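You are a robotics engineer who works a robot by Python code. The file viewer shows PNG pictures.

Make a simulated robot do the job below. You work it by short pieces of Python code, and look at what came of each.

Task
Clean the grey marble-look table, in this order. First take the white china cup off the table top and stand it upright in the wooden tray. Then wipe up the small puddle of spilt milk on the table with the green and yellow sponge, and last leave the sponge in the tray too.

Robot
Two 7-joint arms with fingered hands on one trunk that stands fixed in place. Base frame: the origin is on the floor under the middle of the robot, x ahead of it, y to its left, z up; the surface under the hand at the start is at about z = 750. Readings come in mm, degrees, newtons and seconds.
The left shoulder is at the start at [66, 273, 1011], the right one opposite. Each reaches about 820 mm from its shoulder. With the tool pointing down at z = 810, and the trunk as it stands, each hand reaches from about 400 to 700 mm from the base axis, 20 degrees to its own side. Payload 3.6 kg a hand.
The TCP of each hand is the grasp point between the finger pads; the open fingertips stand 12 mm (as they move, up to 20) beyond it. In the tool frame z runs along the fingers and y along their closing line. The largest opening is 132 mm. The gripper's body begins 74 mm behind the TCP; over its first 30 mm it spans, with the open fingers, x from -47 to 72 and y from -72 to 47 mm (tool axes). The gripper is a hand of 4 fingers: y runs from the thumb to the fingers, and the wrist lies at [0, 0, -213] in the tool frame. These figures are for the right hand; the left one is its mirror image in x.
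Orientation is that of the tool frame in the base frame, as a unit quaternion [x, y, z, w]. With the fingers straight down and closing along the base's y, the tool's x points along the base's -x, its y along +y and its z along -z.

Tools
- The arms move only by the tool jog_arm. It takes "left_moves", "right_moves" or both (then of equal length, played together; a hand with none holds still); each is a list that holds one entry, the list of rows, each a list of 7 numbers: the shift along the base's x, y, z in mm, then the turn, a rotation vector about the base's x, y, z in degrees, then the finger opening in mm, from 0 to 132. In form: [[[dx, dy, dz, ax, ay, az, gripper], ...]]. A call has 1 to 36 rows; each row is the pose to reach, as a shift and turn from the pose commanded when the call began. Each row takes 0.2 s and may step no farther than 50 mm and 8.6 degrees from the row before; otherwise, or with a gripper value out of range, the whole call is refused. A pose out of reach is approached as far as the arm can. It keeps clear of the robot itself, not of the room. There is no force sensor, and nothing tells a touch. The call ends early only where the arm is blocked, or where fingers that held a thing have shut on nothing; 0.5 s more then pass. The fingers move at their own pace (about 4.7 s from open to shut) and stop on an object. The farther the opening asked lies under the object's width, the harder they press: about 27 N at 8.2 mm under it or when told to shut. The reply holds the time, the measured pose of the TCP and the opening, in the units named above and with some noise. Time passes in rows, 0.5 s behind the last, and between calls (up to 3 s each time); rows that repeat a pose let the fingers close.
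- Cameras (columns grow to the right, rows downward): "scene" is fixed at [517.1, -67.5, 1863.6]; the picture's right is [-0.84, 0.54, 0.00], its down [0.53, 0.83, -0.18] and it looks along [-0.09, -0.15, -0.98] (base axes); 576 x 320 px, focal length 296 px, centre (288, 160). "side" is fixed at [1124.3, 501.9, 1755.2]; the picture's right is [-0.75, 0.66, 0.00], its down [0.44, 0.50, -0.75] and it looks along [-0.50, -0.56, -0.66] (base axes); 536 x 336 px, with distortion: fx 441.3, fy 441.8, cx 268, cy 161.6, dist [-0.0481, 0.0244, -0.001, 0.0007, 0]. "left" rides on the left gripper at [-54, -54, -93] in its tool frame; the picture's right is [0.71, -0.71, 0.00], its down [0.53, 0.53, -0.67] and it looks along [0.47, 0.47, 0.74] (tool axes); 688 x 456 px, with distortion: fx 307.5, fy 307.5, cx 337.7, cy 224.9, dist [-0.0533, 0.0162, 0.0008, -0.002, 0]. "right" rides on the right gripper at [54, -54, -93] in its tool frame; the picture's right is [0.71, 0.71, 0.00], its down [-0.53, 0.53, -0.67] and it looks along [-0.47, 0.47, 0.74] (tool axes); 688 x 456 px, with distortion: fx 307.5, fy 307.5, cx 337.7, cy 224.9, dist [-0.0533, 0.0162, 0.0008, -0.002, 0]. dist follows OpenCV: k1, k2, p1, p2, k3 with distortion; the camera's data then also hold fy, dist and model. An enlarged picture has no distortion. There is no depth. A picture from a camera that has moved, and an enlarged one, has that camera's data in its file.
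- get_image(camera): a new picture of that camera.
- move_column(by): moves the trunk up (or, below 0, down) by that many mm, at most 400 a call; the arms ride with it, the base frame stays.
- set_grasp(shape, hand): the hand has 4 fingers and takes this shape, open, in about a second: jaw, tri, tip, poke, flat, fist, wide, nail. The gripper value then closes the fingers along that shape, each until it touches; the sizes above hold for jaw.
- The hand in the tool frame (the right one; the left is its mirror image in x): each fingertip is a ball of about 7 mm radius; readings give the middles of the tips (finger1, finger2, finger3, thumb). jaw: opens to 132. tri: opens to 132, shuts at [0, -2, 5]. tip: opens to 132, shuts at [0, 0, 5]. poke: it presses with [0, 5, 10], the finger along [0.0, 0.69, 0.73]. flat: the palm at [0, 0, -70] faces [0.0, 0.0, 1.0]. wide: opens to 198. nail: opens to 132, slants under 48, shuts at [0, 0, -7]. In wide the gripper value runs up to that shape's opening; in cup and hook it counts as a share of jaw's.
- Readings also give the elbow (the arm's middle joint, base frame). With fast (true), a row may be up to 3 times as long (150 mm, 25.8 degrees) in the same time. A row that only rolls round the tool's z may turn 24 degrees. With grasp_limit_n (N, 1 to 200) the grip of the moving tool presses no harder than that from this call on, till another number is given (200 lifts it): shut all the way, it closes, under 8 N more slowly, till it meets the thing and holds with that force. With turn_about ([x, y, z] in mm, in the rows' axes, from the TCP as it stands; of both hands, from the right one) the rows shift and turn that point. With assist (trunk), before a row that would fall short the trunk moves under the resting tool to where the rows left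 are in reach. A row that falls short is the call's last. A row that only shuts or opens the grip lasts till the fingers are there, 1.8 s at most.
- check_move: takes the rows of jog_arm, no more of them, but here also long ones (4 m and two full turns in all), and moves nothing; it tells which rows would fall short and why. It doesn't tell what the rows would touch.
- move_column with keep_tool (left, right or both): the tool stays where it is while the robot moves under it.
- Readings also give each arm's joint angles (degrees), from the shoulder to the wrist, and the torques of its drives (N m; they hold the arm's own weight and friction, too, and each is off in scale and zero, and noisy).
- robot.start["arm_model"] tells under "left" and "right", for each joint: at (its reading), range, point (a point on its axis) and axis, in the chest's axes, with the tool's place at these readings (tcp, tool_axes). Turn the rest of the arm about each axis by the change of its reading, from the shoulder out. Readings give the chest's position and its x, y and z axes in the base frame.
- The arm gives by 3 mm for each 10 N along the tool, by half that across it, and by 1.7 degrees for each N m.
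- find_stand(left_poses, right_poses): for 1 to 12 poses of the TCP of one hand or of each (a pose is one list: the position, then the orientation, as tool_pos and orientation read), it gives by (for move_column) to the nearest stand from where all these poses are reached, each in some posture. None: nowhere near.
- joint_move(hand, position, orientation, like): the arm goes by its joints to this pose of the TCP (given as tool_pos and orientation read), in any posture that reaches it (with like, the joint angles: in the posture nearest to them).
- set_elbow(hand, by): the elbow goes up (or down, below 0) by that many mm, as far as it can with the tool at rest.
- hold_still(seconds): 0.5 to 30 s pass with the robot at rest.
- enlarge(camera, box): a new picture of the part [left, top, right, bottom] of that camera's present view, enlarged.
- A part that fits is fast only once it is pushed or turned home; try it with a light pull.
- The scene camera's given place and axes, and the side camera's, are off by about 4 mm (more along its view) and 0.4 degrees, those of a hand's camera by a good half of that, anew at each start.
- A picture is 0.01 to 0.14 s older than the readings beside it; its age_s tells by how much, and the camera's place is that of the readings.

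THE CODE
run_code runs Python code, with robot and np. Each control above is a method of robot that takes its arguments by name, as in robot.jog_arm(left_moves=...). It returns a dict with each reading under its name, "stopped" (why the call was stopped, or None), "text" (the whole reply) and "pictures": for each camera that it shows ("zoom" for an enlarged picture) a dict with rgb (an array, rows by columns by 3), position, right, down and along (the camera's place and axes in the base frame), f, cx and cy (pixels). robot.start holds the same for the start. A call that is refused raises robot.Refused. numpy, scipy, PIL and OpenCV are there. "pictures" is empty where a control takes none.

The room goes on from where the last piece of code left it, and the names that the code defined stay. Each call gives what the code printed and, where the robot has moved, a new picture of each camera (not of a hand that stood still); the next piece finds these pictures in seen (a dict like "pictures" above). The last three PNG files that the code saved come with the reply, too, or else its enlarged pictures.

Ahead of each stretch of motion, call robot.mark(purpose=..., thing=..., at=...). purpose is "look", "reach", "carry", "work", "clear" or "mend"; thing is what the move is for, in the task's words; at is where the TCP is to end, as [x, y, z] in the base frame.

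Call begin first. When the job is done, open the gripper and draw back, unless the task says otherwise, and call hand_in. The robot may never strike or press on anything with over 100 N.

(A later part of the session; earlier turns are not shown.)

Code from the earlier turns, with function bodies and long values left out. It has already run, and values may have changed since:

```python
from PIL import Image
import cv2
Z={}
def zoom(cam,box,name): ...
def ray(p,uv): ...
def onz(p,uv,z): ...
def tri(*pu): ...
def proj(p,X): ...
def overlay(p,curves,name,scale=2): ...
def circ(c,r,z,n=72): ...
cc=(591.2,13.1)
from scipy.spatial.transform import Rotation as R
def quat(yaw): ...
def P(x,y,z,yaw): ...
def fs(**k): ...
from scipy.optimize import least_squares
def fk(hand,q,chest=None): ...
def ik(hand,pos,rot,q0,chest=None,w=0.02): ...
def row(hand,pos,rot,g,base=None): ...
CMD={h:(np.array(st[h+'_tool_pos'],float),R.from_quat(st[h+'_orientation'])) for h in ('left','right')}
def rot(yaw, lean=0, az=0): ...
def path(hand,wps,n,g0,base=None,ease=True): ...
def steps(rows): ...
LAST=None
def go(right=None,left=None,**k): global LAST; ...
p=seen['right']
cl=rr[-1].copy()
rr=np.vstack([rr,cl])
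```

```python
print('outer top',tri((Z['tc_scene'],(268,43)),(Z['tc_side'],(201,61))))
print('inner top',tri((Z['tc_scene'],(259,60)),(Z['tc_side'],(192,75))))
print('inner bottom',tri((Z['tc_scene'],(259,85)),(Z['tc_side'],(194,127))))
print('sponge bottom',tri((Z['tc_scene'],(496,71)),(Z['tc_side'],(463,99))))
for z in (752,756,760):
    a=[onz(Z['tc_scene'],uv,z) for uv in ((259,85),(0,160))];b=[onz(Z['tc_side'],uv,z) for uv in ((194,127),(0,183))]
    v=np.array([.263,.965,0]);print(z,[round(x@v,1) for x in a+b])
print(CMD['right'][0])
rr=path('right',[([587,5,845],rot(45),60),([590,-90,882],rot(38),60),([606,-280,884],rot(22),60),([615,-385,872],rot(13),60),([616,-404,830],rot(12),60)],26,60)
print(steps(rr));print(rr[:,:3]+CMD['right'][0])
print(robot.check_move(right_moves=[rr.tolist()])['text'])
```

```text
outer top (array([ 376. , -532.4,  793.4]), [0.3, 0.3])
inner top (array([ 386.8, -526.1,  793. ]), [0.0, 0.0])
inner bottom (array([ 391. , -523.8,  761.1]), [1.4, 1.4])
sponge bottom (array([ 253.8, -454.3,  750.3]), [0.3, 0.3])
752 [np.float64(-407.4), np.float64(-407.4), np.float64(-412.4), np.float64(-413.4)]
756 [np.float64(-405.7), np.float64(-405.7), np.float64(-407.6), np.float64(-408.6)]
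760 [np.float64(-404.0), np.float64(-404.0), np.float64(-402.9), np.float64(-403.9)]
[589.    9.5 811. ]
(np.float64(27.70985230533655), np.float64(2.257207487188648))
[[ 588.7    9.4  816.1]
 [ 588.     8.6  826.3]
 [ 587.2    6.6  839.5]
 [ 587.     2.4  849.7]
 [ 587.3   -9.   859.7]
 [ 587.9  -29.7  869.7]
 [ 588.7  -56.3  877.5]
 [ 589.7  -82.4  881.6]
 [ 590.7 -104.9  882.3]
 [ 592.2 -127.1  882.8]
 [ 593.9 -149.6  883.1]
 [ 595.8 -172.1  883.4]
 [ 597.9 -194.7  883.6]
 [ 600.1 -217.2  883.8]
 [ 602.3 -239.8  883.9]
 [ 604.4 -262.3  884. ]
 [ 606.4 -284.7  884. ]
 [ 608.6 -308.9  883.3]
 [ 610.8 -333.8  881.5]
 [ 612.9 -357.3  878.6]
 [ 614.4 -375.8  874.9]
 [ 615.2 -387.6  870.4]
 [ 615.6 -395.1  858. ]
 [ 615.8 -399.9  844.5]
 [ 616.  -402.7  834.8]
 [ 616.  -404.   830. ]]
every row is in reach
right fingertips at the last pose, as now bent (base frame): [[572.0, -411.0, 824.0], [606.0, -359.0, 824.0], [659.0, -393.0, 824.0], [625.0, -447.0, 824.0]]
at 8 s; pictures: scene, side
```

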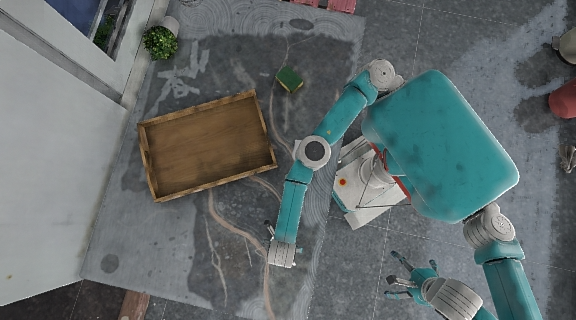

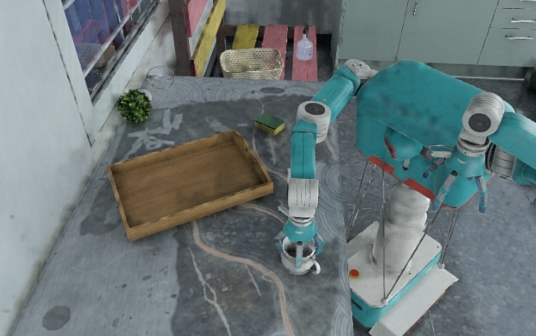

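```python
PG=seen.get('right') or LAST['pictures']['right']
rr=path('right',[([587,5,845],rot(45),60),([590,-90,882],rot(38),60),([606,-280,884],rot(22),60),([615,-385,872],rot(13),60),([616,-404,827],rot(12),60)],26,60)
robot.mark(purpose='carry',thing='white china cup',at=[616,-404,820])
_=go(rr)
```

```text
t: 13.3
left_tool_pos: [335.2, 243.8, 1041.3]
left_orientation: [0.001, 1.0, 0.001, -0.001]
left_grip_width: 132.0
left_shape: jaw
left_fingertips: [[-72.9, 0.0, 4.7], [0.8, 72.4, 5.7], [73.1, 0.2, 5.0], [0.4, -73.2, 4.3]]
left_joint angles: [117.1, 78.3, -62.2, 116.9, -50.1, 107.3, -16.5]
left_joint torques: [8.17, 0.57, 4.57, -2.86, 0.03, -0.05, -0.01]
left_elbow: [232.1, 494.5, 1155.2]
right_tool_pos: [614.9, -402.1, 826.6]
right_orientation: [-0.103, 0.995, -0.001, -0.001]
right_grip_width: 75.8
right_shape: jaw
right_fingertips: [[43.8, -0.2, 4.8], [0.2, 43.0, 4.9], [-44.6, 0.2, 4.8], [-0.5, -45.3, 5.0]]
right_joint angles: [90.3, 58.1, -74.7, 53.9, -84.1, 91.6, 93.2]
right_joint torques: [11.24, 7.3, 3.28, -0.32, -0.05, 0.04, -0.14]
right_elbow: [328.1, -446.5, 1030.4]
right joints allow a turn about the tool's z of: [80.0, -260.0]
trunk travel left (down, up): [-261.0, 415.0]
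chest position: [27.5, -0.7, 983.7]
chest axes: [[0.9918, 0.0, -0.1279], [0.0, 1.0, 0.0001], [0.1279, -0.0001, 0.9918]]
at 13 s; pictures: scene, right, side
```

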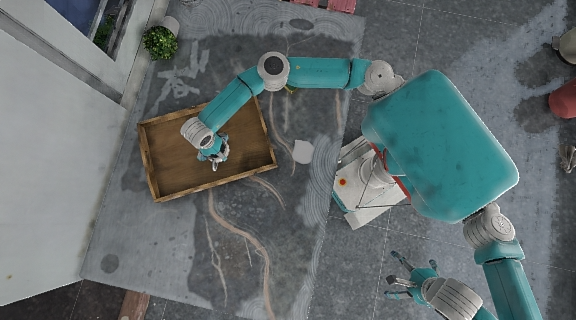

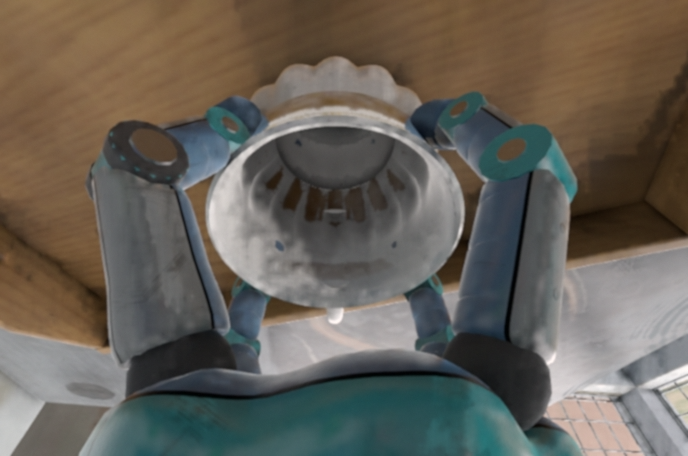

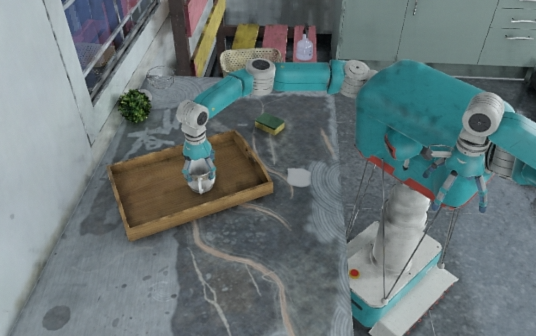

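```python
robot.mark(purpose='carry',thing='white china cup',at=[616,-404,820])
r1=go(np.array([[0,0,-4,0,0,0,60],[0,0,-7,0,0,0,60]],float))
Image.fromarray(np.asarray(r1['pictures']['right']['rgb']).astype(np.uint8)).save('down.png')
robot.mark(purpose='clear',thing='white china cup',at=[616,-404,820])
_=go(np.array([[0,0,0,0,0,0,116]],float))
zoom('side',[160,140,240,210],'cup_in')
```

```text
t: 14.2
left_tool_pos: [334.9, 244.0, 1041.2]
left_orientation: [0.001, 1.0, 0.001, -0.001]
left_grip_width: 132.0
left_shape: jaw
left_fingertips: [[-72.9, 0.0, 4.7], [0.8, 72.4, 5.7], [73.1, 0.2, 5.0], [0.4, -73.2, 4.3]]
left_joint angles: [117.1, 78.3, -62.2, 116.9, -50.2, 107.3, -16.5]
left_joint torques: [7.66, 0.61, 4.25, -2.54, 0.02, -0.08, -0.02]
left_elbow: [232.1, 494.5, 1155.2]
right_tool_pos: [616.6, -402.1, 820.8]
right_orientation: [-0.103, 0.995, 0.0, 0.0]
right_grip_width: 75.8
right_shape: jaw
right_fingertips: [[43.8, -0.2, 4.8], [0.2, 43.0, 4.9], [-44.6, 0.2, 4.8], [-0.5, -45.3, 5.0]]
right_joint angles: [89.8, 58.1, -74.6, 54.1, -84.1, 91.0, 93.3]
right_joint torques: [9.31, 6.02, 1.98, -0.05, 0.05, 0.22, -0.22]
right_elbow: [329.6, -447.5, 1026.8]
right joints allow a turn about the tool's z of: [80.0, -260.0]
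trunk travel left (down, up): [-261.0, 415.0]
chest position: [27.1, -0.5, 983.8]
chest axes: [[0.9919, 0.0, -0.1274], [0.0, 1.0, -0.0002], [0.1274, 0.0002, 0.9919]]
Traceback (most recent call last):
  File "code15", line 4, in <module>
    Image.fromarray(np.asarray(r1['pictures']['right']['rgb']).astype(np.uint8)).save('down.png')
                               ~~~~~~~~~~~~~~^^^^^^^^^
KeyError: 'right'
at 14 s; pictures: scene, right, side
```

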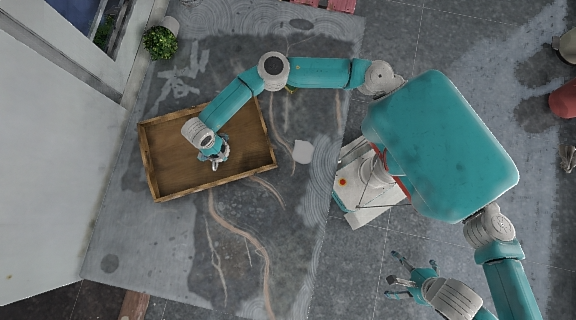

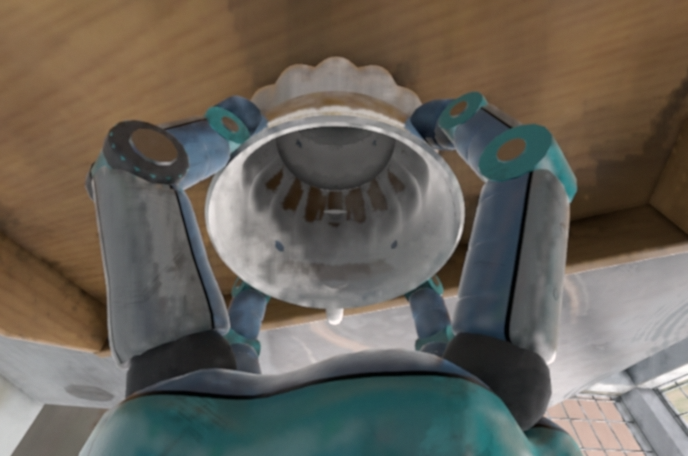

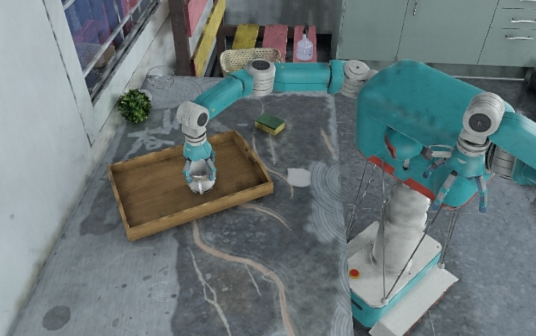

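```python
c0=CMD['right'][0].copy();print(c0)
rr=path('right',[([c0[0],c0[1],862],rot(12),118),([570,-418,895],rot(12),118),([350,-478,885],rot(12),120),([245,-503,858],rot(12),120),([234,-506,828],rot(12),120)],18,118)
print(steps(rr));print(rr[:,:3]+c0)
rr=np.vstack([[0,0,0,0,0,0,118],rr])
ck=robot.check_move(right_moves=[rr.tolist()])['text'];print(ck)
if ck.startswith('every row'):
    robot.mark(purpose='clear',thing='white china cup',at=c0.tolist())
    r=go(rr[:1])
    if r['right_grip_width']>110:
        robot.mark(purpose='reach',thing='green and yellow sponge',at=[234,-506,828])
        _=go(rr[1:])
```

```text
[ 616. -404.  820.]
(np.float64(37.053170710621366), np.float64(2.0800795203955094e-15))
[[ 616.  -404.   827.4]
 [ 616.  -404.   842.4]
 [ 616.  -404.   861.4]
 [ 600.6 -408.8  882.9]
 [ 567.7 -418.7  895. ]
 [ 538.2 -427.2  894.7]
 [ 507.  -436.   894. ]
 [ 474.5 -445.1  892.8]
 [ 441.4 -454.1  891.2]
 [ 408.1 -463.   889.3]
 [ 375.2 -471.6  887. ]
 [ 343.  -479.7  884.4]
 [ 307.3 -488.3  879.6]
 [ 272.5 -496.4  871.6]
 [ 249.9 -501.7  861.8]
 [ 239.9 -504.3  849.6]
 [ 235.5 -505.6  835.1]
 [ 234.  -506.   828. ]]
every row is in reach
right fingertips at the last pose, as now bent (base frame): [[190.0, -513.0, 822.0], [225.0, -462.0, 822.0], [277.0, -495.0, 822.0], [243.0, -549.0, 822.0]]
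t: 15.8
left_tool_pos: [335.1, 243.9, 1041.3]
left_orientation: [0.001, 1.0, 0.001, -0.001]
left_grip_width: 132.0
left_shape: jaw
left_fingertips: [[-72.9, 0.0, 4.7], [0.8, 72.4, 5.7], [73.1, 0.2, 5.0], [0.4, -73.2, 4.3]]
left_joint angles: [117.1, 78.3, -62.2, 116.9, -50.1, 107.3, -16.5]
left_joint torques: [7.61, 0.81, 4.46, -2.63, 0.03, -0.09, -0.01]
left_elbow: [232.1, 494.5, 1155.2]
right_tool_pos: [616.2, -402.3, 818.4]
right_orientation: [-0.103, 0.995, -0.001, -0.001]
right_grip_width: 117.6
right_shape: jaw
right_fingertips: [[65.6, -0.8, 5.4], [-0.9, 65.4, 4.6], [-66.6, 0.2, 5.2], [-0.6, -66.1, 4.6]]
right_joint angles: [89.7, 57.8, -74.8, 53.8, -84.2, 90.9, 93.2]
right_joint torques: [10.79, 7.76, 3.18, -0.21, -0.01, 0.12, -0.21]
right_elbow: [327.7, -449.8, 1026.2]
right joints allow a turn about the tool's z of: [80.0, -260.0]
trunk travel left (down, up): [-261.0, 415.0]
chest position: [27.3, -0.6, 983.7]
chest axes: [[0.9918, 0.0, -0.1278], [0.0, 1.0, 0.0], [0.1278, 0.0, 0.9918]]
t: 20.4
left_tool_pos: [334.7, 243.9, 1041.5]
left_orientation: [0.001, 1.0, 0.001, -0.001]
left_grip_width: 132.0
left_shape: jaw
left_fingertips: [[-72.9, 0.0, 4.7], [0.8, 72.4, 5.7], [73.1, 0.2, 5.0], [0.4, -73.2, 4.3]]
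left_joint angles: [117.2, 78.3, -62.2, 116.8, -50.1, 107.4, -16.5]
left_joint torques: [8.14, 0.65, 4.57, -2.8, 0.0, -0.08, -0.03]
left_elbow: [237.3, 495.5, 1153.3]
right_tool_pos: [232.5, -504.5, 826.7]
right_orientation: [-0.103, 0.995, -0.001, -0.001]
right_grip_width: 119.8
right_shape: jaw
right_fingertips: [[67.5, -0.3, 4.4], [-0.9, 65.4, 4.6], [-66.5, -0.3, 4.3], [0.0, -67.0, 4.4]]
right_joint angles: [79.0, 136.7, -83.8, 135.1, -73.6, 72.4, 92.0]
right_joint torques: [0.28, 4.39, 2.8, -1.15, -0.12, 0.05, -0.18]
right_elbow: [-42.0, -541.2, 1123.2]
right joints allow a turn about the tool's z of: [80.0, -260.0]
trunk travel left (down, up): [-261.0, 415.0]
chest position: [26.6, 0.5, 983.7]
chest axes: [[0.9918, 0.0, -0.1279], [0.0, 1.0, 0.0], [0.1279, 0.0, 0.9918]]
at 20 s; pictures: scene, right, side
```

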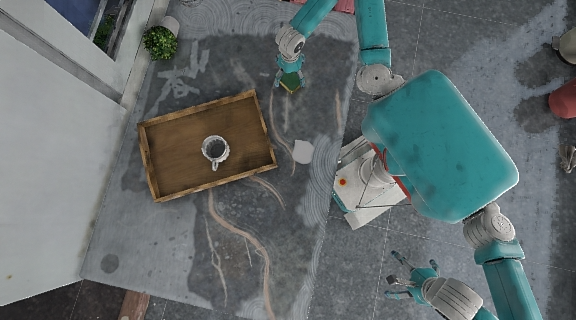

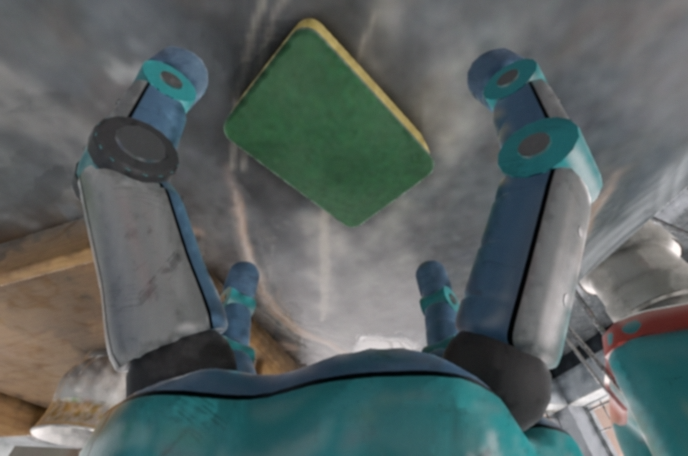

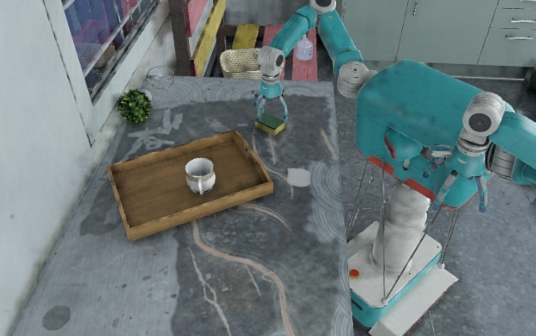

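```python
p=seen['right'];PH2=p
for z in (778,781):
    cs=np.array([onz(p,uv,z) for uv in [(305,21),(438,165),(353,231),(218,130)]])
    print(z,cs,cs.mean(0));e=np.roll(cs,-1,0)-cs;print(np.linalg.norm(e,axis=1),np.degrees(np.arctan2(e[:,1],e[:,0])))
for a,b,c in [((313,233),(303,197),(353,227)),((384,165),(368,145),(434,165)),((208,132),(163,138),(222,130)),((280,64),(235,83),(305,27))]:
    print(tri((Z['sp_scene'],a),(Z['sp_side'],b),(p,c)))
# top-down map
def topdown(p,x0,x1,y0,y1,z=750,s=3):
    xs=np.arange(x0,x1,1/s);ys=np.arange(y1,y0,-1/s);X,Y=np.meshgrid(xs,ys)
    uv=proj(p,np.stack([X.ravel(),Y.ravel(),np.full(X.size,z)],1)).astype(np.float32).reshape(*X.shape,2)
    im=cv2.remap(np.asarray(p['rgb']).astype(np.uint8),uv[...,0],uv[...,1],cv2.INTER_CUBIC)
    for x in range(int(np.ceil(x0/50)*50),x1,50):
        for y in range(int(np.ceil(y0/50)*50),y1,50):
            cv2.drawMarker(im,(int((x-x0)*s),int((y1-y)*s)),(255,0,0),cv2.MARKER_CROSS,8)
        cv2.putText(im,str(x),(int((x-x0)*s),12),0,.4,(255,255,0))
    for y in range(int(np.ceil(y0/50)*50),y1,50): cv2.putText(im,str(y),(0,int((y1-y)*s)),0,.4,(255,255,0))
    return im
pz=zoom('scene',[250,105,360,195],'pud0')
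Image.fromarray(topdown(pz,180,500,-400,-80,s=2.5)).save('td.png')
```

```text
778 [[ 214.1 -558.9  778. ]
 [ 194.2 -467.9  778. ]
 [ 257.2 -451.6  778. ]
 [ 277.4 -545.7  778. ]] [ 235.7 -506.   778. ]
[93.1 65.  96.3 64.7] [ 102.3   14.5  -77.9 -168.3]
781 [[ 213.6 -559.1  781. ]
 [ 194.2 -470.   781. ]
 [ 255.9 -454.1  781. ]
 [ 275.7 -546.2  781. ]] [ 234.8 -507.3  781. ]
[91.2 63.7 94.3 63.4] [ 102.3   14.5  -77.9 -168.3]
(array([ 254.3, -453.4,  778.9]), [1.3, 2.2, 1.8])
(array([ 194.5, -467.1,  777.3]), [0.3, 1.8, 2.0])
(array([ 274.3, -543.4,  779.1]), [1.2, 0.8, 1.6])
(array([ 213.4, -555.9,  781.1]), [0.3, 2.1, 2.1])
pud0 {'position': array([ 517.1,  -67.5, 1863.6]), 'right': array([-0.8,  0.5,  0. ]), 'down': array([ 0.5,  0.8, -0.2]), 'along': array([-0.1, -0.1, -1. ]), 'f': 1051.7, 'cx': 227.6, 'cy': 195.6, 'age_s': 0.041, 'rgb': (320, 576, 3)}
at 20 s; pictures: pud0.png, td.png
```

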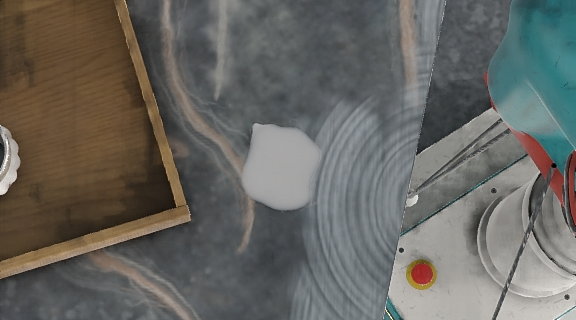

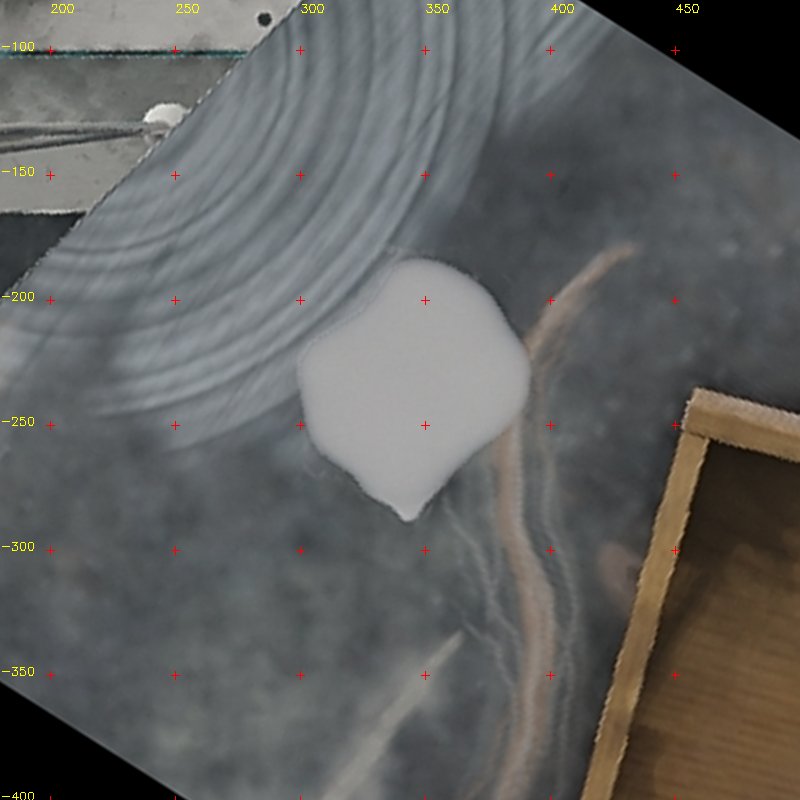

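```python
def W(al,ac,z): return [(al+ac)/2**.5,(al-ac)/2**.5,z]
b=CMD['right']
for al0 in (0,15,30,45):
    pts=[([236,-507,771],12),([240,-500,810],12),(W(al0,407,805),45),(W(al0,407,769),45),(W(140,407,769),45),(W(al0,407,769),45)]
    print(al0,robot.check_move(right_moves=[[row('right',p_,rot(y),120,b) for p_,y in pts]])['text'])
fs(right_poses=[P(*W(0,407,769),45),P(*W(140,407,769),45),P(236,-507,771,12),P(500,-455,782,-15),P(500,-455,860,-15)])
```

```text
0 right hand would fall short: row 5, 6 (row 5: joint 1, 2 at its end (1 is at the shoulder); short by 56.0 mm and 0.0 degrees; another posture of the arm reaches the last pose; with assist the robot looks for a place from which the rows are in reach)
right fingertips at the last pose, as now bent (base frame): [[240.0, -333.0, 763.0], [241.0, -239.0, 763.0], [335.0, -239.0, 763.0], [335.0, -334.0, 763.0]]
15 right hand would fall short: row 5, 6 (row 5: joint 1, 2 at its end (1 is at the shoulder); short by 56.0 mm and 0.0 degrees; another posture of the arm reaches the last pose; with assist the robot looks for a place from which the rows are in reach)
right fingertips at the last pose, as now bent (base frame): [[250.0, -323.0, 763.0], [251.0, -229.0, 763.0], [345.0, -228.0, 763.0], [345.0, -323.0, 763.0]]
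30 right hand would fall short: row 3 (row 3: joint 4 at its end (1 is at the shoulder); short by 85.0 mm and 12.0 degrees; another posture of the arm reaches the last pose; with assist the robot looks for a place from which the rows are in reach)
right fingertips at the last pose, as now bent (base frame): [[261.0, -312.0, 763.0], [262.0, -218.0, 763.0], [356.0, -218.0, 763.0], [356.0, -312.0, 763.0]]
45 every row is in reach
right fingertips at the last pose, as now bent (base frame): [[272.0, -302.0, 763.0], [272.0, -208.0, 763.0], [366.0, -207.0, 763.0], [366.0, -302.0, 763.0]]
by: 0.0
at 20 s; pictures: scene, side
```

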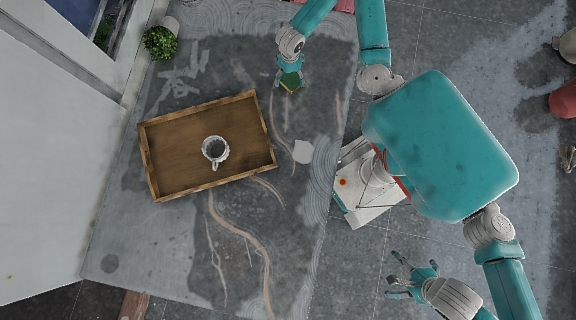

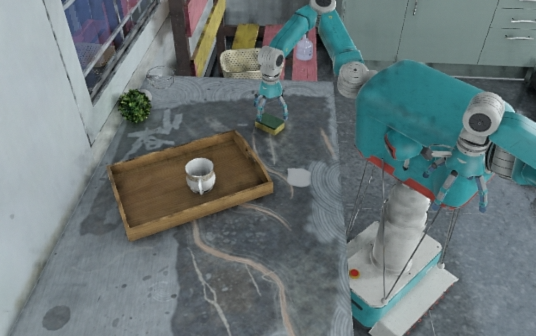

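```python
print(CMD['right'][0])
rr=path('right',[([236.3,-508,772],rot(12.5),108)],5,120)
cl=rr[-1].copy();cl[6]=48
rr=np.vstack([rr,cl])
robot.mark(purpose='reach',thing='green and yellow sponge',at=[235.3,-506.5,771])
_=go(rr,grasp_limit_n=18)
zoom('side',[235,90,305,150],'sp_g')
```

```text
[ 234. -506.  828.]
t: 23.6
left_tool_pos: [334.7, 243.9, 1041.4]
left_orientation: [0.001, 1.0, 0.001, -0.001]
left_grip_width: 132.0
left_shape: jaw
left_fingertips: [[-72.9, 0.0, 4.7], [0.8, 72.4, 5.7], [73.1, 0.2, 5.0], [0.4, -73.2, 4.3]]
left_joint angles: [117.2, 78.3, -62.2, 116.8, -50.1, 107.4, -16.5]
left_joint torques: [7.85, 0.41, 4.44, -2.8, 0.04, -0.05, -0.04]
left_elbow: [237.3, 495.5, 1153.3]
right_tool_pos: [236.4, -507.0, 771.5]
right_orientation: [-0.107, 0.994, -0.001, -0.001]
right_grip_width: 50.5
right_shape: jaw
right_fingertips: [[18.5, -0.4, 1.0], [0.5, 28.0, 2.0], [-16.6, -0.3, 0.0], [0.3, -32.0, 3.5]]
right_joint angles: [75.5, 131.8, -92.6, 135.3, -82.4, 62.2, 94.8]
right_joint torques: [0.95, 5.72, 2.71, -0.37, 0.0, 0.1, -0.21]
right_elbow: [-19.1, -554.5, 1120.0]
right joints allow a turn about the tool's z of: [80.0, -260.0]
trunk travel left (down, up): [-261.0, 415.0]
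chest position: [26.6, 0.5, 983.8]
chest axes: [[0.9918, 0.0, -0.1279], [0.0, 1.0, 0.0], [0.1279, 0.0, 0.9918]]
sp_g {'position': array([1124.3,  501.9, 1755.2]), 'right': array([-0.8,  0.7,  0. ]), 'down': array([ 0.4,  0.5, -0.8]), 'along': array([-0.5, -0.6, -0.7]), 'f': 2439.5, 'cx': 256.9, 'cy': 395.8, 'age_s': 0.034, 'rgb': (332, 536, 3)}
at 24 s; pictures: scene, right, side, sp_g.png
```

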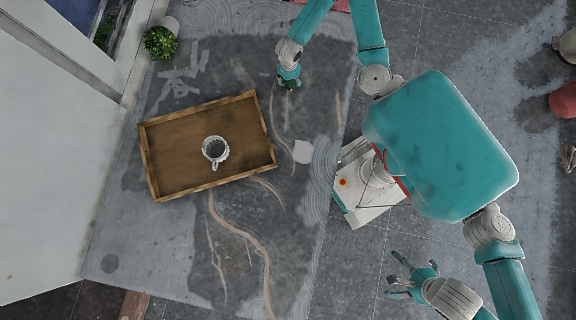

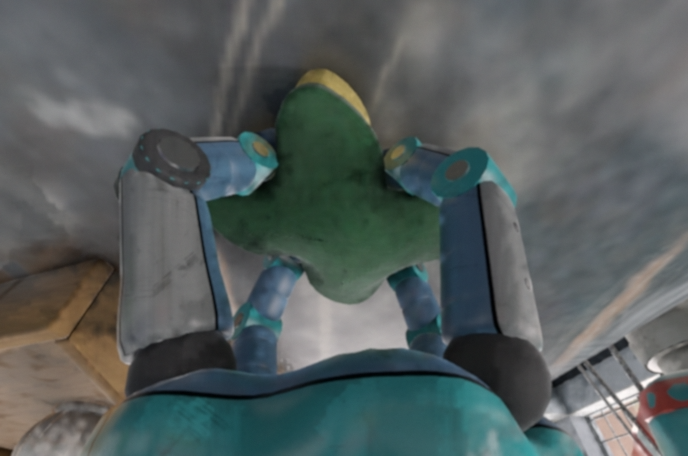

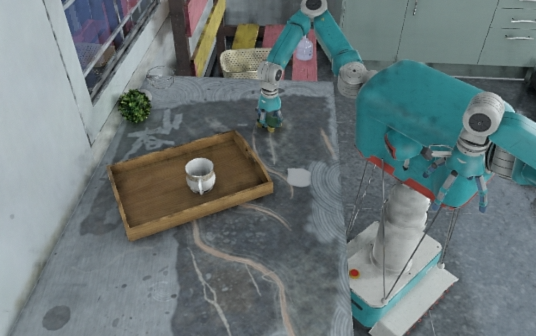

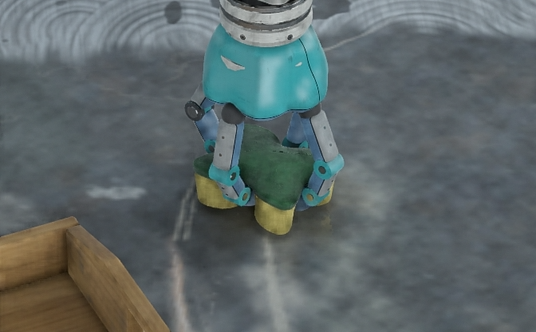

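```python
robot.mark(purpose='reach',thing='green and yellow sponge',at=[236,-507,771])
_=go(np.array([[0,0,0,0,0,0,74.]]),grasp_limit_n=7)
zoom('side',[235,90,305,150],'sp_g')
```

```text
t: 25.2
left_tool_pos: [334.7, 243.9, 1041.4]
left_orientation: [0.001, 1.0, 0.001, -0.001]
left_grip_width: 132.0
left_shape: jaw
left_fingertips: [[-72.9, 0.0, 4.7], [0.8, 72.4, 5.7], [73.1, 0.2, 5.0], [0.4, -73.2, 4.3]]
left_joint angles: [117.2, 78.3, -62.2, 116.8, -50.1, 107.4, -16.5]
left_joint torques: [7.82, 0.5, 4.44, -2.66, 0.05, -0.08, 0.01]
left_elbow: [237.3, 495.5, 1153.3]
right_tool_pos: [236.5, -507.0, 771.5]
right_orientation: [-0.107, 0.994, -0.001, -0.001]
right_grip_width: 66.6
right_shape: jaw
right_fingertips: [[35.0, 0.3, 4.1], [-0.2, 42.2, 4.9], [-35.4, -0.3, 4.7], [-0.3, -40.9, 4.8]]
right_joint angles: [75.5, 131.7, -92.6, 135.3, -82.4, 62.2, 94.8]
right_joint torques: [1.0, 5.99, 2.96, -0.38, 0.04, 0.08, -0.15]
right_elbow: [-19.1, -554.5, 1120.0]
right joints allow a turn about the tool's z of: [80.0, -260.0]
trunk travel left (down, up): [-261.0, 415.0]
chest position: [26.6, 0.5, 983.8]
chest axes: [[0.9918, 0.0, -0.1279], [0.0, 1.0, 0.0], [0.1279, 0.0, 0.9918]]
sp_g {'position': array([1124.3,  501.9, 1755.2]), 'right': array([-0.8,  0.7,  0. ]), 'down': array([ 0.4,  0.5, -0.8]), 'along': array([-0.5, -0.6, -0.7]), 'f': 2439.5, 'cx': 256.9, 'cy': 395.8, 'age_s': 0.044, 'rgb': (332, 536, 3)}
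at 25 s; pictures: scene, right, side, sp_g.png
```

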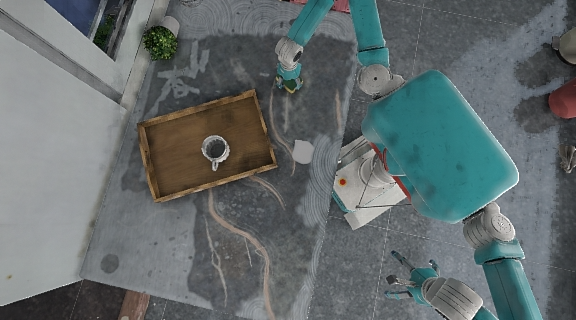

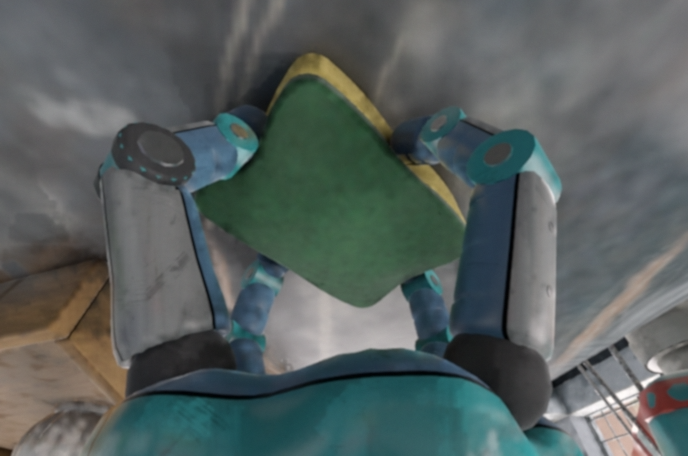

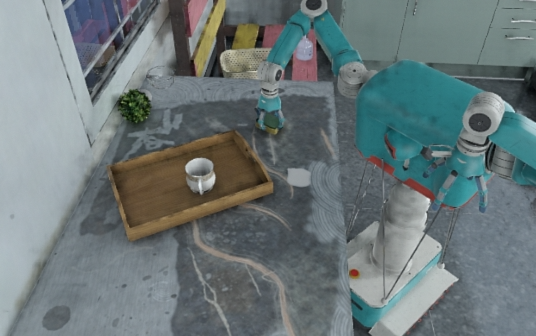

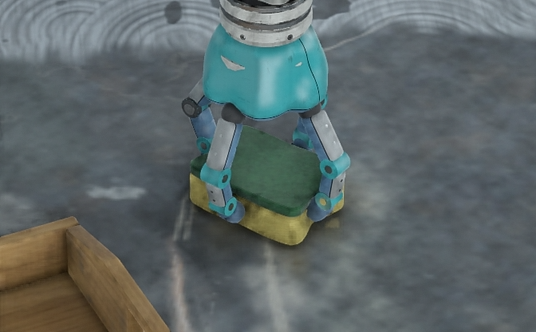

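```python
c0=CMD['right'][0].copy();G=74
rr=path('right',[([242,-503,797],rot(13),G),([300,-420,812],rot(24),G),([324,-330,808],rot(37),G),([323,-265,792],rot(44.5),G),(W(48,407,768),rot(45),G)],16,G)
print(steps(rr))
ext=[row('right',W(a,407,768),rot(45),G,CMD['right']) for a in (70,90,110,130,140,120,100,80,60,48)]
ck=robot.check_move(right_moves=[rr.tolist()+ext])['text'];print(ck)
if ck.startswith('every row'):
    robot.mark(purpose='carry',thing='green and yellow sponge',at=W(48,407,768))
    _=go(rr)
    zoom('side',[255,140,345,210],'w_side')
    zoom('scene',[260,115,350,190],'w_scene')
```

```text
(np.float64(28.236691428329056), np.float64(3.3385465335455375))
every row is in reach
right fingertips at the last pose, as now bent (base frame): [[296.0, -277.0, 763.0], [292.0, -222.0, 762.0], [346.0, -227.0, 763.0], [350.0, -281.0, 762.0]]
t: 28.9
left_tool_pos: [334.8, 243.8, 1041.4]
left_orientation: [0.001, 1.0, 0.001, -0.001]
left_grip_width: 132.0
left_shape: jaw
left_fingertips: [[-72.9, 0.0, 4.7], [0.8, 72.4, 5.7], [73.1, 0.2, 5.0], [0.4, -73.2, 4.3]]
left_joint angles: [117.2, 78.3, -62.2, 116.8, -50.1, 107.4, -16.5]
left_joint torques: [7.61, 0.61, 4.14, -2.58, 0.06, -0.1, 0.01]
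left_elbow: [237.3, 495.5, 1153.3]
right_tool_pos: [321.4, -251.7, 767.8]
right_orientation: [-0.382, 0.924, 0.001, 0.003]
right_grip_width: 71.6
right_shape: jaw
right_fingertips: [[38.6, 0.1, 5.3], [-0.4, 45.6, 4.8], [-38.5, 0.4, 5.6], [0.2, -43.8, 5.0]]
right_joint angles: [84.3, 78.3, -77.9, 141.7, -90.9, 78.2, 127.1]
right_joint torques: [5.68, 4.67, 2.5, 0.27, 0.02, -0.16, -0.2]
right_elbow: [252.3, -526.6, 1039.1]
right joints allow a turn about the tool's z of: [40.0, -300.0]
trunk travel left (down, up): [-261.0, 415.0]
chest position: [26.7, 0.5, 984.0]
chest axes: [[0.9918, 0.0, -0.1278], [0.0, 1.0, 0.0], [0.1278, 0.0, 0.9918]]
w_side {'position': array([1124.3,  501.9, 1755.2]), 'right': array([-0.8,  0.7,  0. ]), 'down': array([ 0.4,  0.5, -0.8]), 'along': array([-0.5, -0.6, -0.7]), 'f': 2090.2, 'cx': 116.0, 'cy': 102.3, 'age_s': 0.027, 'rgb': (332, 536, 3)}
w_scene {'position': array([ 517.1,  -67.5, 1863.6]), 'right': array([-0.8,  0.5,  0. ]), 'down': array([ 0.5,  0.8, -0.2]), 'along': array([-0.1, -0.1, -1. ]), 'f': 1262.1, 'cx': 215.5, 'cy': 192.0, 'age_s': 0.032, 'rgb': (320, 576, 3)}
at 29 s; pictures: scene, right, side, w_side.png, w_scene.png
```

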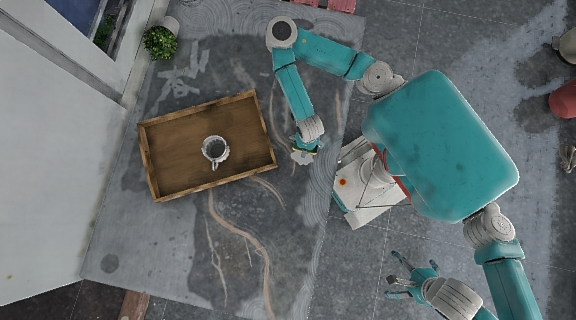

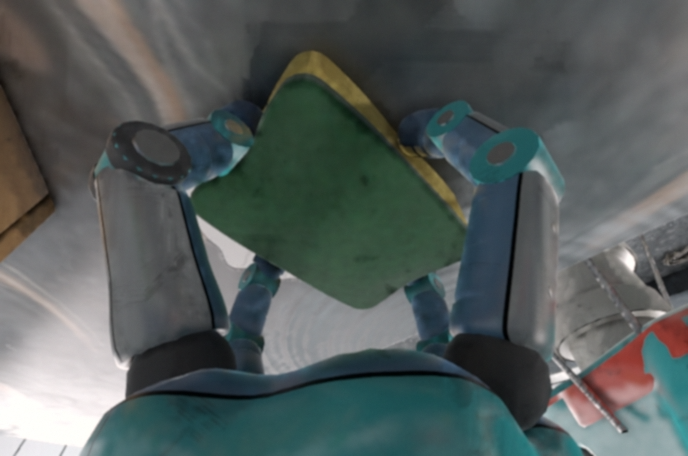

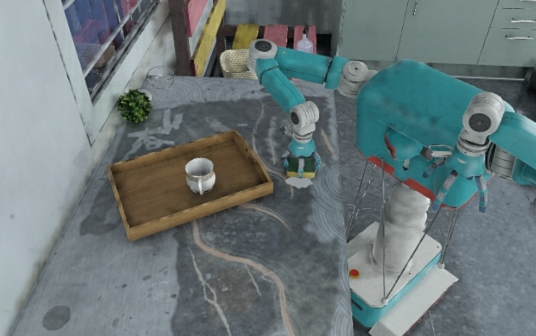

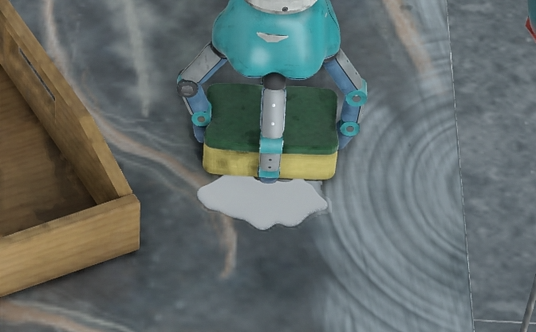

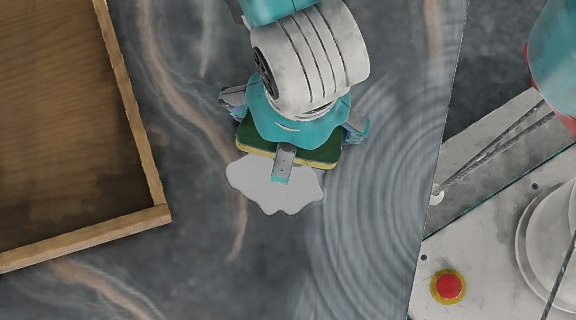

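```python
def AA(P_): return np.array([(P_[0]+P_[1])/2**.5,(P_[0]-P_[1])/2**.5])
print([AA(onz(Z['w_scene'],uv,750)) for uv in [(226,172),(268,214),(290,215),(325,197)]])
rr=path('right',[(W(65,410,767.5),rot(45),G),(W(130,410,767.5),rot(45),G)],16,G)
robot.mark(purpose='work',thing='puddle of spilt milk',at=W(130,410,767.5))
_=go(rr)
zoom('side',[255,140,345,220],'w_side')
zoom('scene',[260,115,350,200],'w_scene')
```

```text
[array([103.3, 451.8]), array([132.4, 406.9]), array([129. , 387.5]), array([106.2, 360.3])]
t: 32.2
left_tool_pos: [334.9, 244.0, 1041.3]
left_orientation: [0.001, 1.0, 0.001, -0.001]
left_grip_width: 132.0
left_shape: jaw
left_fingertips: [[-72.9, 0.0, 4.7], [0.8, 72.4, 5.7], [73.1, 0.2, 5.0], [0.4, -73.2, 4.3]]
left_joint angles: [117.2, 78.3, -62.2, 116.7, -50.1, 107.5, -16.5]
left_joint torques: [8.2, 0.6, 4.47, -2.56, 0.04, -0.1, -0.02]
left_elbow: [237.1, 495.0, 1151.7]
right_tool_pos: [380.5, -195.5, 766.3]
right_orientation: [-0.382, 0.924, 0.001, 0.001]
right_grip_width: 71.3
right_shape: jaw
right_fingertips: [[38.6, 0.1, 5.3], [-0.4, 45.6, 4.8], [-38.5, 0.4, 5.6], [0.2, -43.8, 5.0]]
right_joint angles: [88.4, 63.7, -78.7, 126.8, -89.3, 80.5, 126.8]
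right_joint torques: [7.72, 5.12, 3.28, -0.09, -0.15, -0.14, -0.22]
right_elbow: [310.6, -474.8, 1028.6]
right joints allow a turn about the tool's z of: [40.0, -290.0]
trunk travel left (down, up): [-261.0, 415.0]
chest position: [26.9, 0.6, 983.5]
chest axes: [[0.9917, 0.0, -0.1283], [0.0, 1.0, -0.0001], [0.1283, 0.0001, 0.9917]]
w_side {'position': array([1124.3,  501.9, 1755.2]), 'right': array([-0.8,  0.7,  0. ]), 'down': array([ 0.4,  0.5, -0.8]), 'along': array([-0.5, -0.6, -0.7]), 'f': 1828.3, 'cx': 135.2, 'cy': 89.5, 'age_s': 0.038, 'rgb': (332, 536, 3)}
w_scene {'position': array([ 517.1,  -67.5, 1863.6]), 'right': array([-0.8,  0.5,  0. ]), 'down': array([ 0.5,  0.8, -0.2]), 'along': array([-0.1, -0.1, -1. ]), 'f': 1113.6, 'cx': 224.0, 'cy': 169.4, 'age_s': 0.043, 'rgb': (320, 576, 3)}
at 32 s; pictures: scene, right, side, w_side.png, w_scene.png
```

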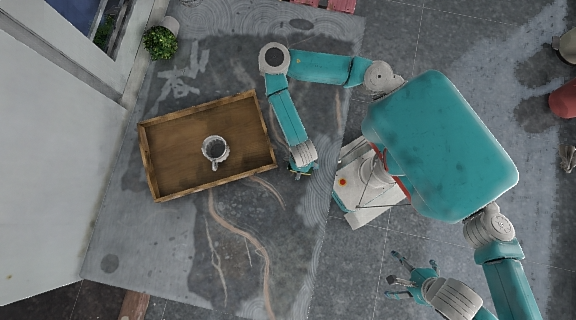

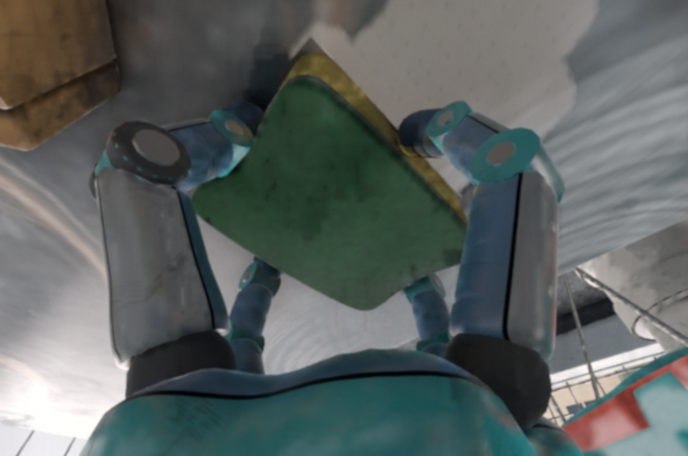

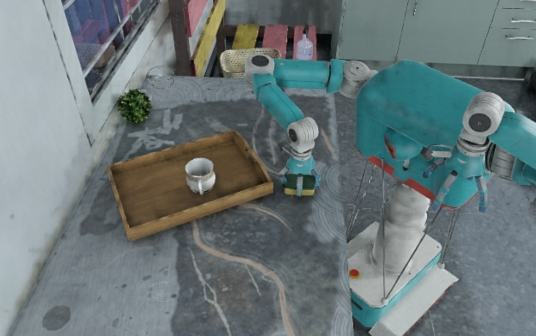

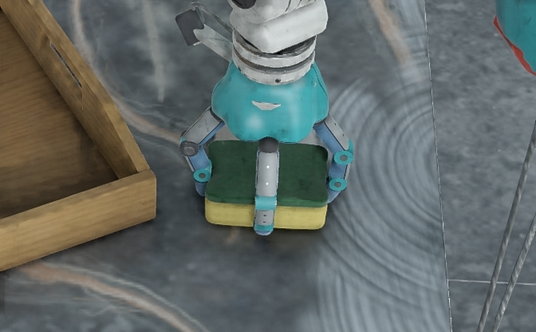

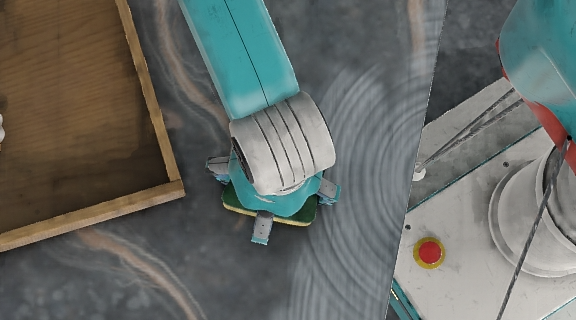

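```python
p=seen['right'];PW1=p
print([AA(onz(p,uv,750)) for uv in [(315,22),(350,38),(385,3),(597,3),(568,58),(575,100),(545,138),(470,190)]])
Image.fromarray(topdown(p,240,480,-340,-120,s=3)).save('td.png')
zoom('right',[250,0,650,260],'w_r')
```

```text
[array([ 92.2, 455.2]), array([ 87.6, 444.4]), array([ 73.7, 443.8]), array([ 27.6, 399.1]), array([ 39.4, 389.4]), array([ 42.4, 372.9]), array([ 56.4, 365.6]), array([ 90.7, 364.1])]
w_r {'position': array([ 380.1, -272.4,  860.5]), 'right': array([-1.,  0., -0.]), 'down': array([0. , 0.7, 0.7]), 'along': array([ 0. ,  0.7, -0.7]), 'f': 504.5, 'cx': 147.2, 'cy': 390.5, 'age_s': 0.029, 'rgb': (452, 688, 3)}
at 32 s; pictures: td.png, w_r.png
```

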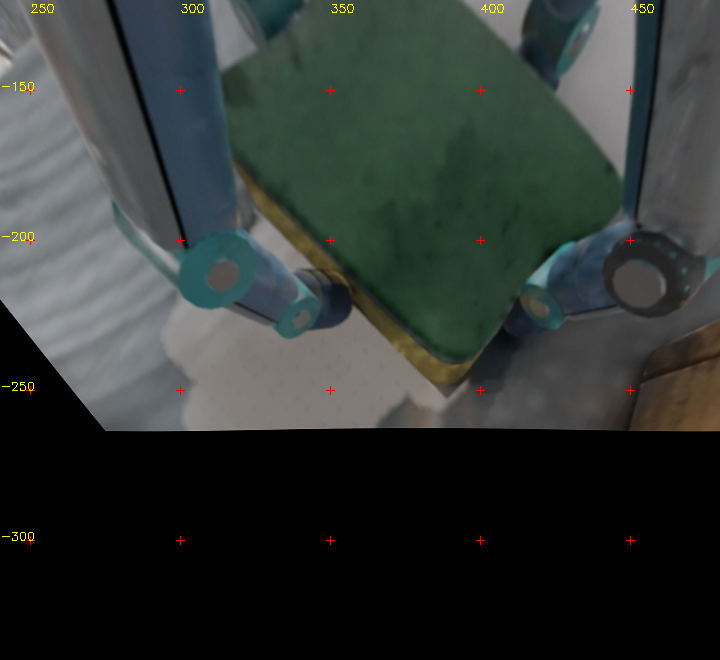

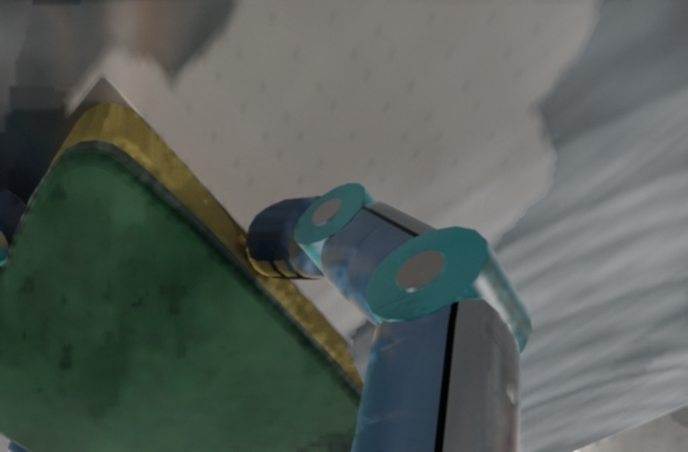

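```python
a=zoom('side',[275,165,327,203],'s1')
b=zoom('scene',[276,150,328,188],'s2')
tp=np.array(LAST['right_tool_pos']);Rt=R.from_quat(LAST['right_orientation'])
tips=tp+Rt.apply(LAST['right_fingertips']);print(tips);print(proj(a,tips));print(proj(b,tips))
```

```text
s1 {'position': array([1124.3,  501.9, 1755.2]), 'right': array([-0.8,  0.7,  0. ]), 'down': array([ 0.4,  0.5, -0.8]), 'along': array([-0.5, -0.6, -0.7]), 'f': 3847.8, 'cx': -20.2, 'cy': -29.5, 'age_s': 0.038, 'rgb': (332, 536, 3)}
s2 {'position': array([ 517.1,  -67.5, 1863.6]), 'right': array([-0.8,  0.5,  0. ]), 'down': array([ 0.5,  0.8, -0.2]), 'along': array([-0.1, -0.1, -1. ]), 'f': 2490.9, 'cx': 170.1, 'cy': 84.2, 'age_s': 0.043, 'rgb': (320, 576, 3)}
[[ 353.1 -222.7  760.9]
 [ 348.6 -162.9  761.6]
 [ 407.5 -168.   760.8]
 [ 411.3 -226.6  761.3]]
[[250.9 107.4]
 [373.4 184.4]
 [248.8 254. ]
 [130.5 172.6]]
[[292.9  37.8]
 [373.9 142.9]
 [257.  203.5]
 [179.4  98.4]]
at 32 s; pictures: s1.png, s2.png
```

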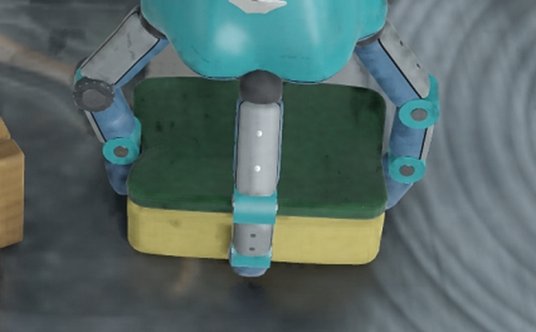

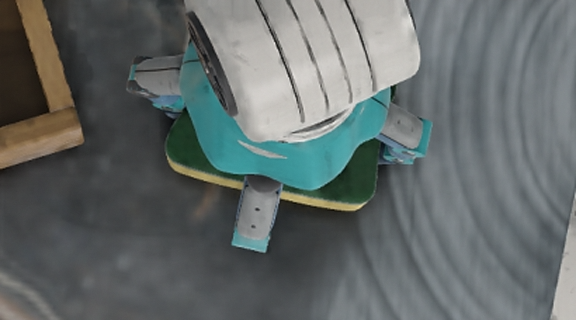

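```python
p=PW1
print('far top corner',tri((a,(381,207)),(b,(362,202)),(p,(364,309))), tri((a,(381,207)),(b,(362,202))))
print('left top corner',tri((a,(131,196)),(b,(168,157)),(p,(192,203))), tri((a,(131,196)),(b,(168,157))))
print('near top corner',tri((a,(137,81)),(p,(303,79))))
for z in (748,750,752,754,756):
    print(z,'bottom edge side',[AA(onz(a,uv,z))for uv in ((145,254),(360,264))],'scene',[AA(onz(b,uv,z)) for uv in ((180,173),(348,211))],'hand back edge',[AA(onz(p,uv,z)) for uv in ((330,61),(395,128),(455,193))])
for z in (778,780,782,784,786):
    print(z,'top front edge side',[AA(onz(a,uv,z))for uv in ((150,199),(360,209))],'scene',[AA(onz(b,uv,z)) for uv in ((180,164),(348,202))],'hand',[AA(onz(p,uv,z)) for uv in ((230,239),(340,304))])
print('ref at rest')
for z in (776,778,780,782):
    n=np.array([np.cos(np.radians(12.3)),np.sin(np.radians(12.3)),0])
    print(z,[round(onz(Z['sp_side'],uv,z)@n,1) for uv in ((180,146),(285,192))],[round(onz(Z['sp_scene'],uv,z)@n,1) for uv in ((220,146),(300,222))],[round(onz(PH2,uv,z)@n,1) for uv in ((240,149),(335,219))])
```

```text
far top corner (array([ 368.4, -142.3,  777.7]), [0.8, 1.5, 0.8]) (array([ 369.6, -141.6,  779.6]), [0.9, 0.9])
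left top corner (array([ 431. , -206. ,  776.4]), [0.6, 0.9, 0.8]) (array([ 431.4, -205. ,  778.3]), [0.3, 0.3])
near top corner (array([ 388.8, -248.1,  778.5]), [0.2, 0.2])
748 bottom edge side [array([159.2, 444.4]), array([159.2, 366. ])] scene [array([161.7, 443.8]), array([162. , 366.2])] hand back edge [array([ 97.4, 443.9]), array([ 96.8, 409.6]), array([ 96.7, 365.7])]
750 bottom edge side [array([161.2, 444.4]), array([161.2, 366.1])] scene [array([162. , 443.8]), array([162.3, 366.2])] hand back edge [array([ 97. , 444.2]), array([ 96.5, 410.5]), array([ 96.3, 367.4])]
752 bottom edge side [array([163.2, 444.4]), array([163.1, 366.3])] scene [array([162.2, 443.7]), array([162.5, 366.3])] hand back edge [array([ 96.6, 444.5]), array([ 96.1, 411.4]), array([ 96. , 369.1])]
754 bottom edge side [array([165.1, 444.4]), array([165.1, 366.4])] scene [array([162.5, 443.7]), array([162.8, 366.4])] hand back edge [array([ 96.2, 444.8]), array([ 95.7, 412.4]), array([ 95.6, 370.8])]
756 bottom edge side [array([167.1, 444.4]), array([167.1, 366.6])] scene [array([162.8, 443.6]), array([163.1, 366.5])] hand back edge [array([ 95.8, 445.2]), array([ 95.4, 413.3]), array([ 95.2, 372.5])]
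778 top front edge side [array([160.9, 443.4]), array([161.1, 367.9])] scene [array([162. , 443.9]), array([162.3, 368.2])] hand [array([162.9, 432.7]), array([164. , 372.5])]
780 top front edge side [array([162.9, 443.4]), array([163.1, 368.1])] scene [array([162.3, 443.8]), array([162.6, 368.3])] hand [array([160.8, 433.4]), array([161.8, 374.7])]
782 top front edge side [array([165. , 443.4]), array([165.1, 368.2])] scene [array([162.5, 443.8]), array([162.9, 368.4])] hand [array([158.7, 434.1]), array([159.7, 376.8])]
784 top front edge side [array([167. , 443.4]), array([167.2, 368.4])] scene [array([162.8, 443.7]), array([163.2, 368.5])] hand [array([156.6, 434.8]), array([157.6, 379. ])]
786 top front edge side [array([169. , 443.4]), array([169.2, 368.5])] scene [array([163.1, 443.7]), array([163.4, 368.6])] hand [array([154.5, 435.5]), array([155.5, 381.1])]
ref at rest
776 [np.float64(148.2), np.float64(147.9)] [np.float64(152.8), np.float64(152.7)] [np.float64(157.3), np.float64(157.2)]
778 [np.float64(150.4), np.float64(150.0)] [np.float64(153.4), np.float64(153.3)] [np.float64(156.1), np.float64(155.9)]
780 [np.float64(152.5), np.float64(152.2)] [np.float64(154.0), np.float64(154.0)] [np.float64(154.9), np.float64(154.7)]
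782 [np.float64(154.7), np.float64(154.4)] [np.float64(154.7), np.float64(154.6)] [np.float64(153.6), np.float64(153.4)]
at 32 s; pictures: none, as the robot has not moved
```

```python
rr=path('right',[(W(118,412,766),rot(45),G),(W(85,411,766),rot(45),G),(W(47,406,766),rot(45),G)],20,G)
robot.mark(purpose='work',thing='puddle of spilt milk',at=W(47,406,766))
_=go(rr)
zoom('side',[255,140,345,220],'w_side')
zoom('scene',[260,115,350,200],'w_scene')
```

```text
t: 36.6
left_tool_pos: [334.9, 244.0, 1041.3]
left_orientation: [0.001, 1.0, 0.001, -0.001]
left_grip_width: 132.0
left_shape: jaw
left_fingertips: [[-72.9, 0.0, 4.7], [0.8, 72.4, 5.7], [73.1, 0.2, 5.0], [0.4, -73.2, 4.3]]
left_joint angles: [117.2, 78.3, -62.2, 116.7, -50.1, 107.5, -16.5]
left_joint torques: [8.27, 0.56, 4.36, -2.6, 0.05, -0.03, 0.02]
left_elbow: [237.1, 495.0, 1151.7]
right_tool_pos: [320.0, -250.3, 767.0]
right_orientation: [-0.382, 0.924, 0.002, 0.004]
right_grip_width: 71.3
right_shape: jaw
right_fingertips: [[38.2, 0.3, 4.1], [-0.4, 45.6, 4.8], [-38.5, 0.4, 5.6], [0.2, -43.8, 5.0]]
right_joint angles: [84.1, 78.1, -77.7, 141.9, -91.1, 78.2, 127.4]
right_joint torques: [5.51, 6.21, 2.31, 0.85, 0.13, 0.25, -0.18]
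right_elbow: [252.2, -528.7, 1039.4]
right joints allow a turn about the tool's z of: [40.0, -300.0]
trunk travel left (down, up): [-261.0, 415.0]
chest position: [26.9, 0.6, 983.5]
chest axes: [[0.9917, 0.0, -0.1284], [0.0, 1.0, -0.0001], [0.1284, 0.0001, 0.9917]]
w_side {'position': array([1124.3,  501.9, 1755.2]), 'right': array([-0.8,  0.7,  0. ]), 'down': array([ 0.4,  0.5, -0.8]), 'along': array([-0.5, -0.6, -0.7]), 'f': 1828.3, 'cx': 135.2, 'cy': 89.5, 'age_s': 0.023, 'rgb': (332, 536, 3)}
w_scene {'position': array([ 517.1,  -67.5, 1863.6]), 'right': array([-0.8,  0.5,  0. ]), 'down': array([ 0.5,  0.8, -0.2]), 'along': array([-0.1, -0.1, -1. ]), 'f': 1113.6, 'cx': 224.0, 'cy': 169.4, 'age_s': 0.028, 'rgb': (320, 576, 3)}
at 37 s; pictures: scene, right, side, w_side.png, w_scene.png
```

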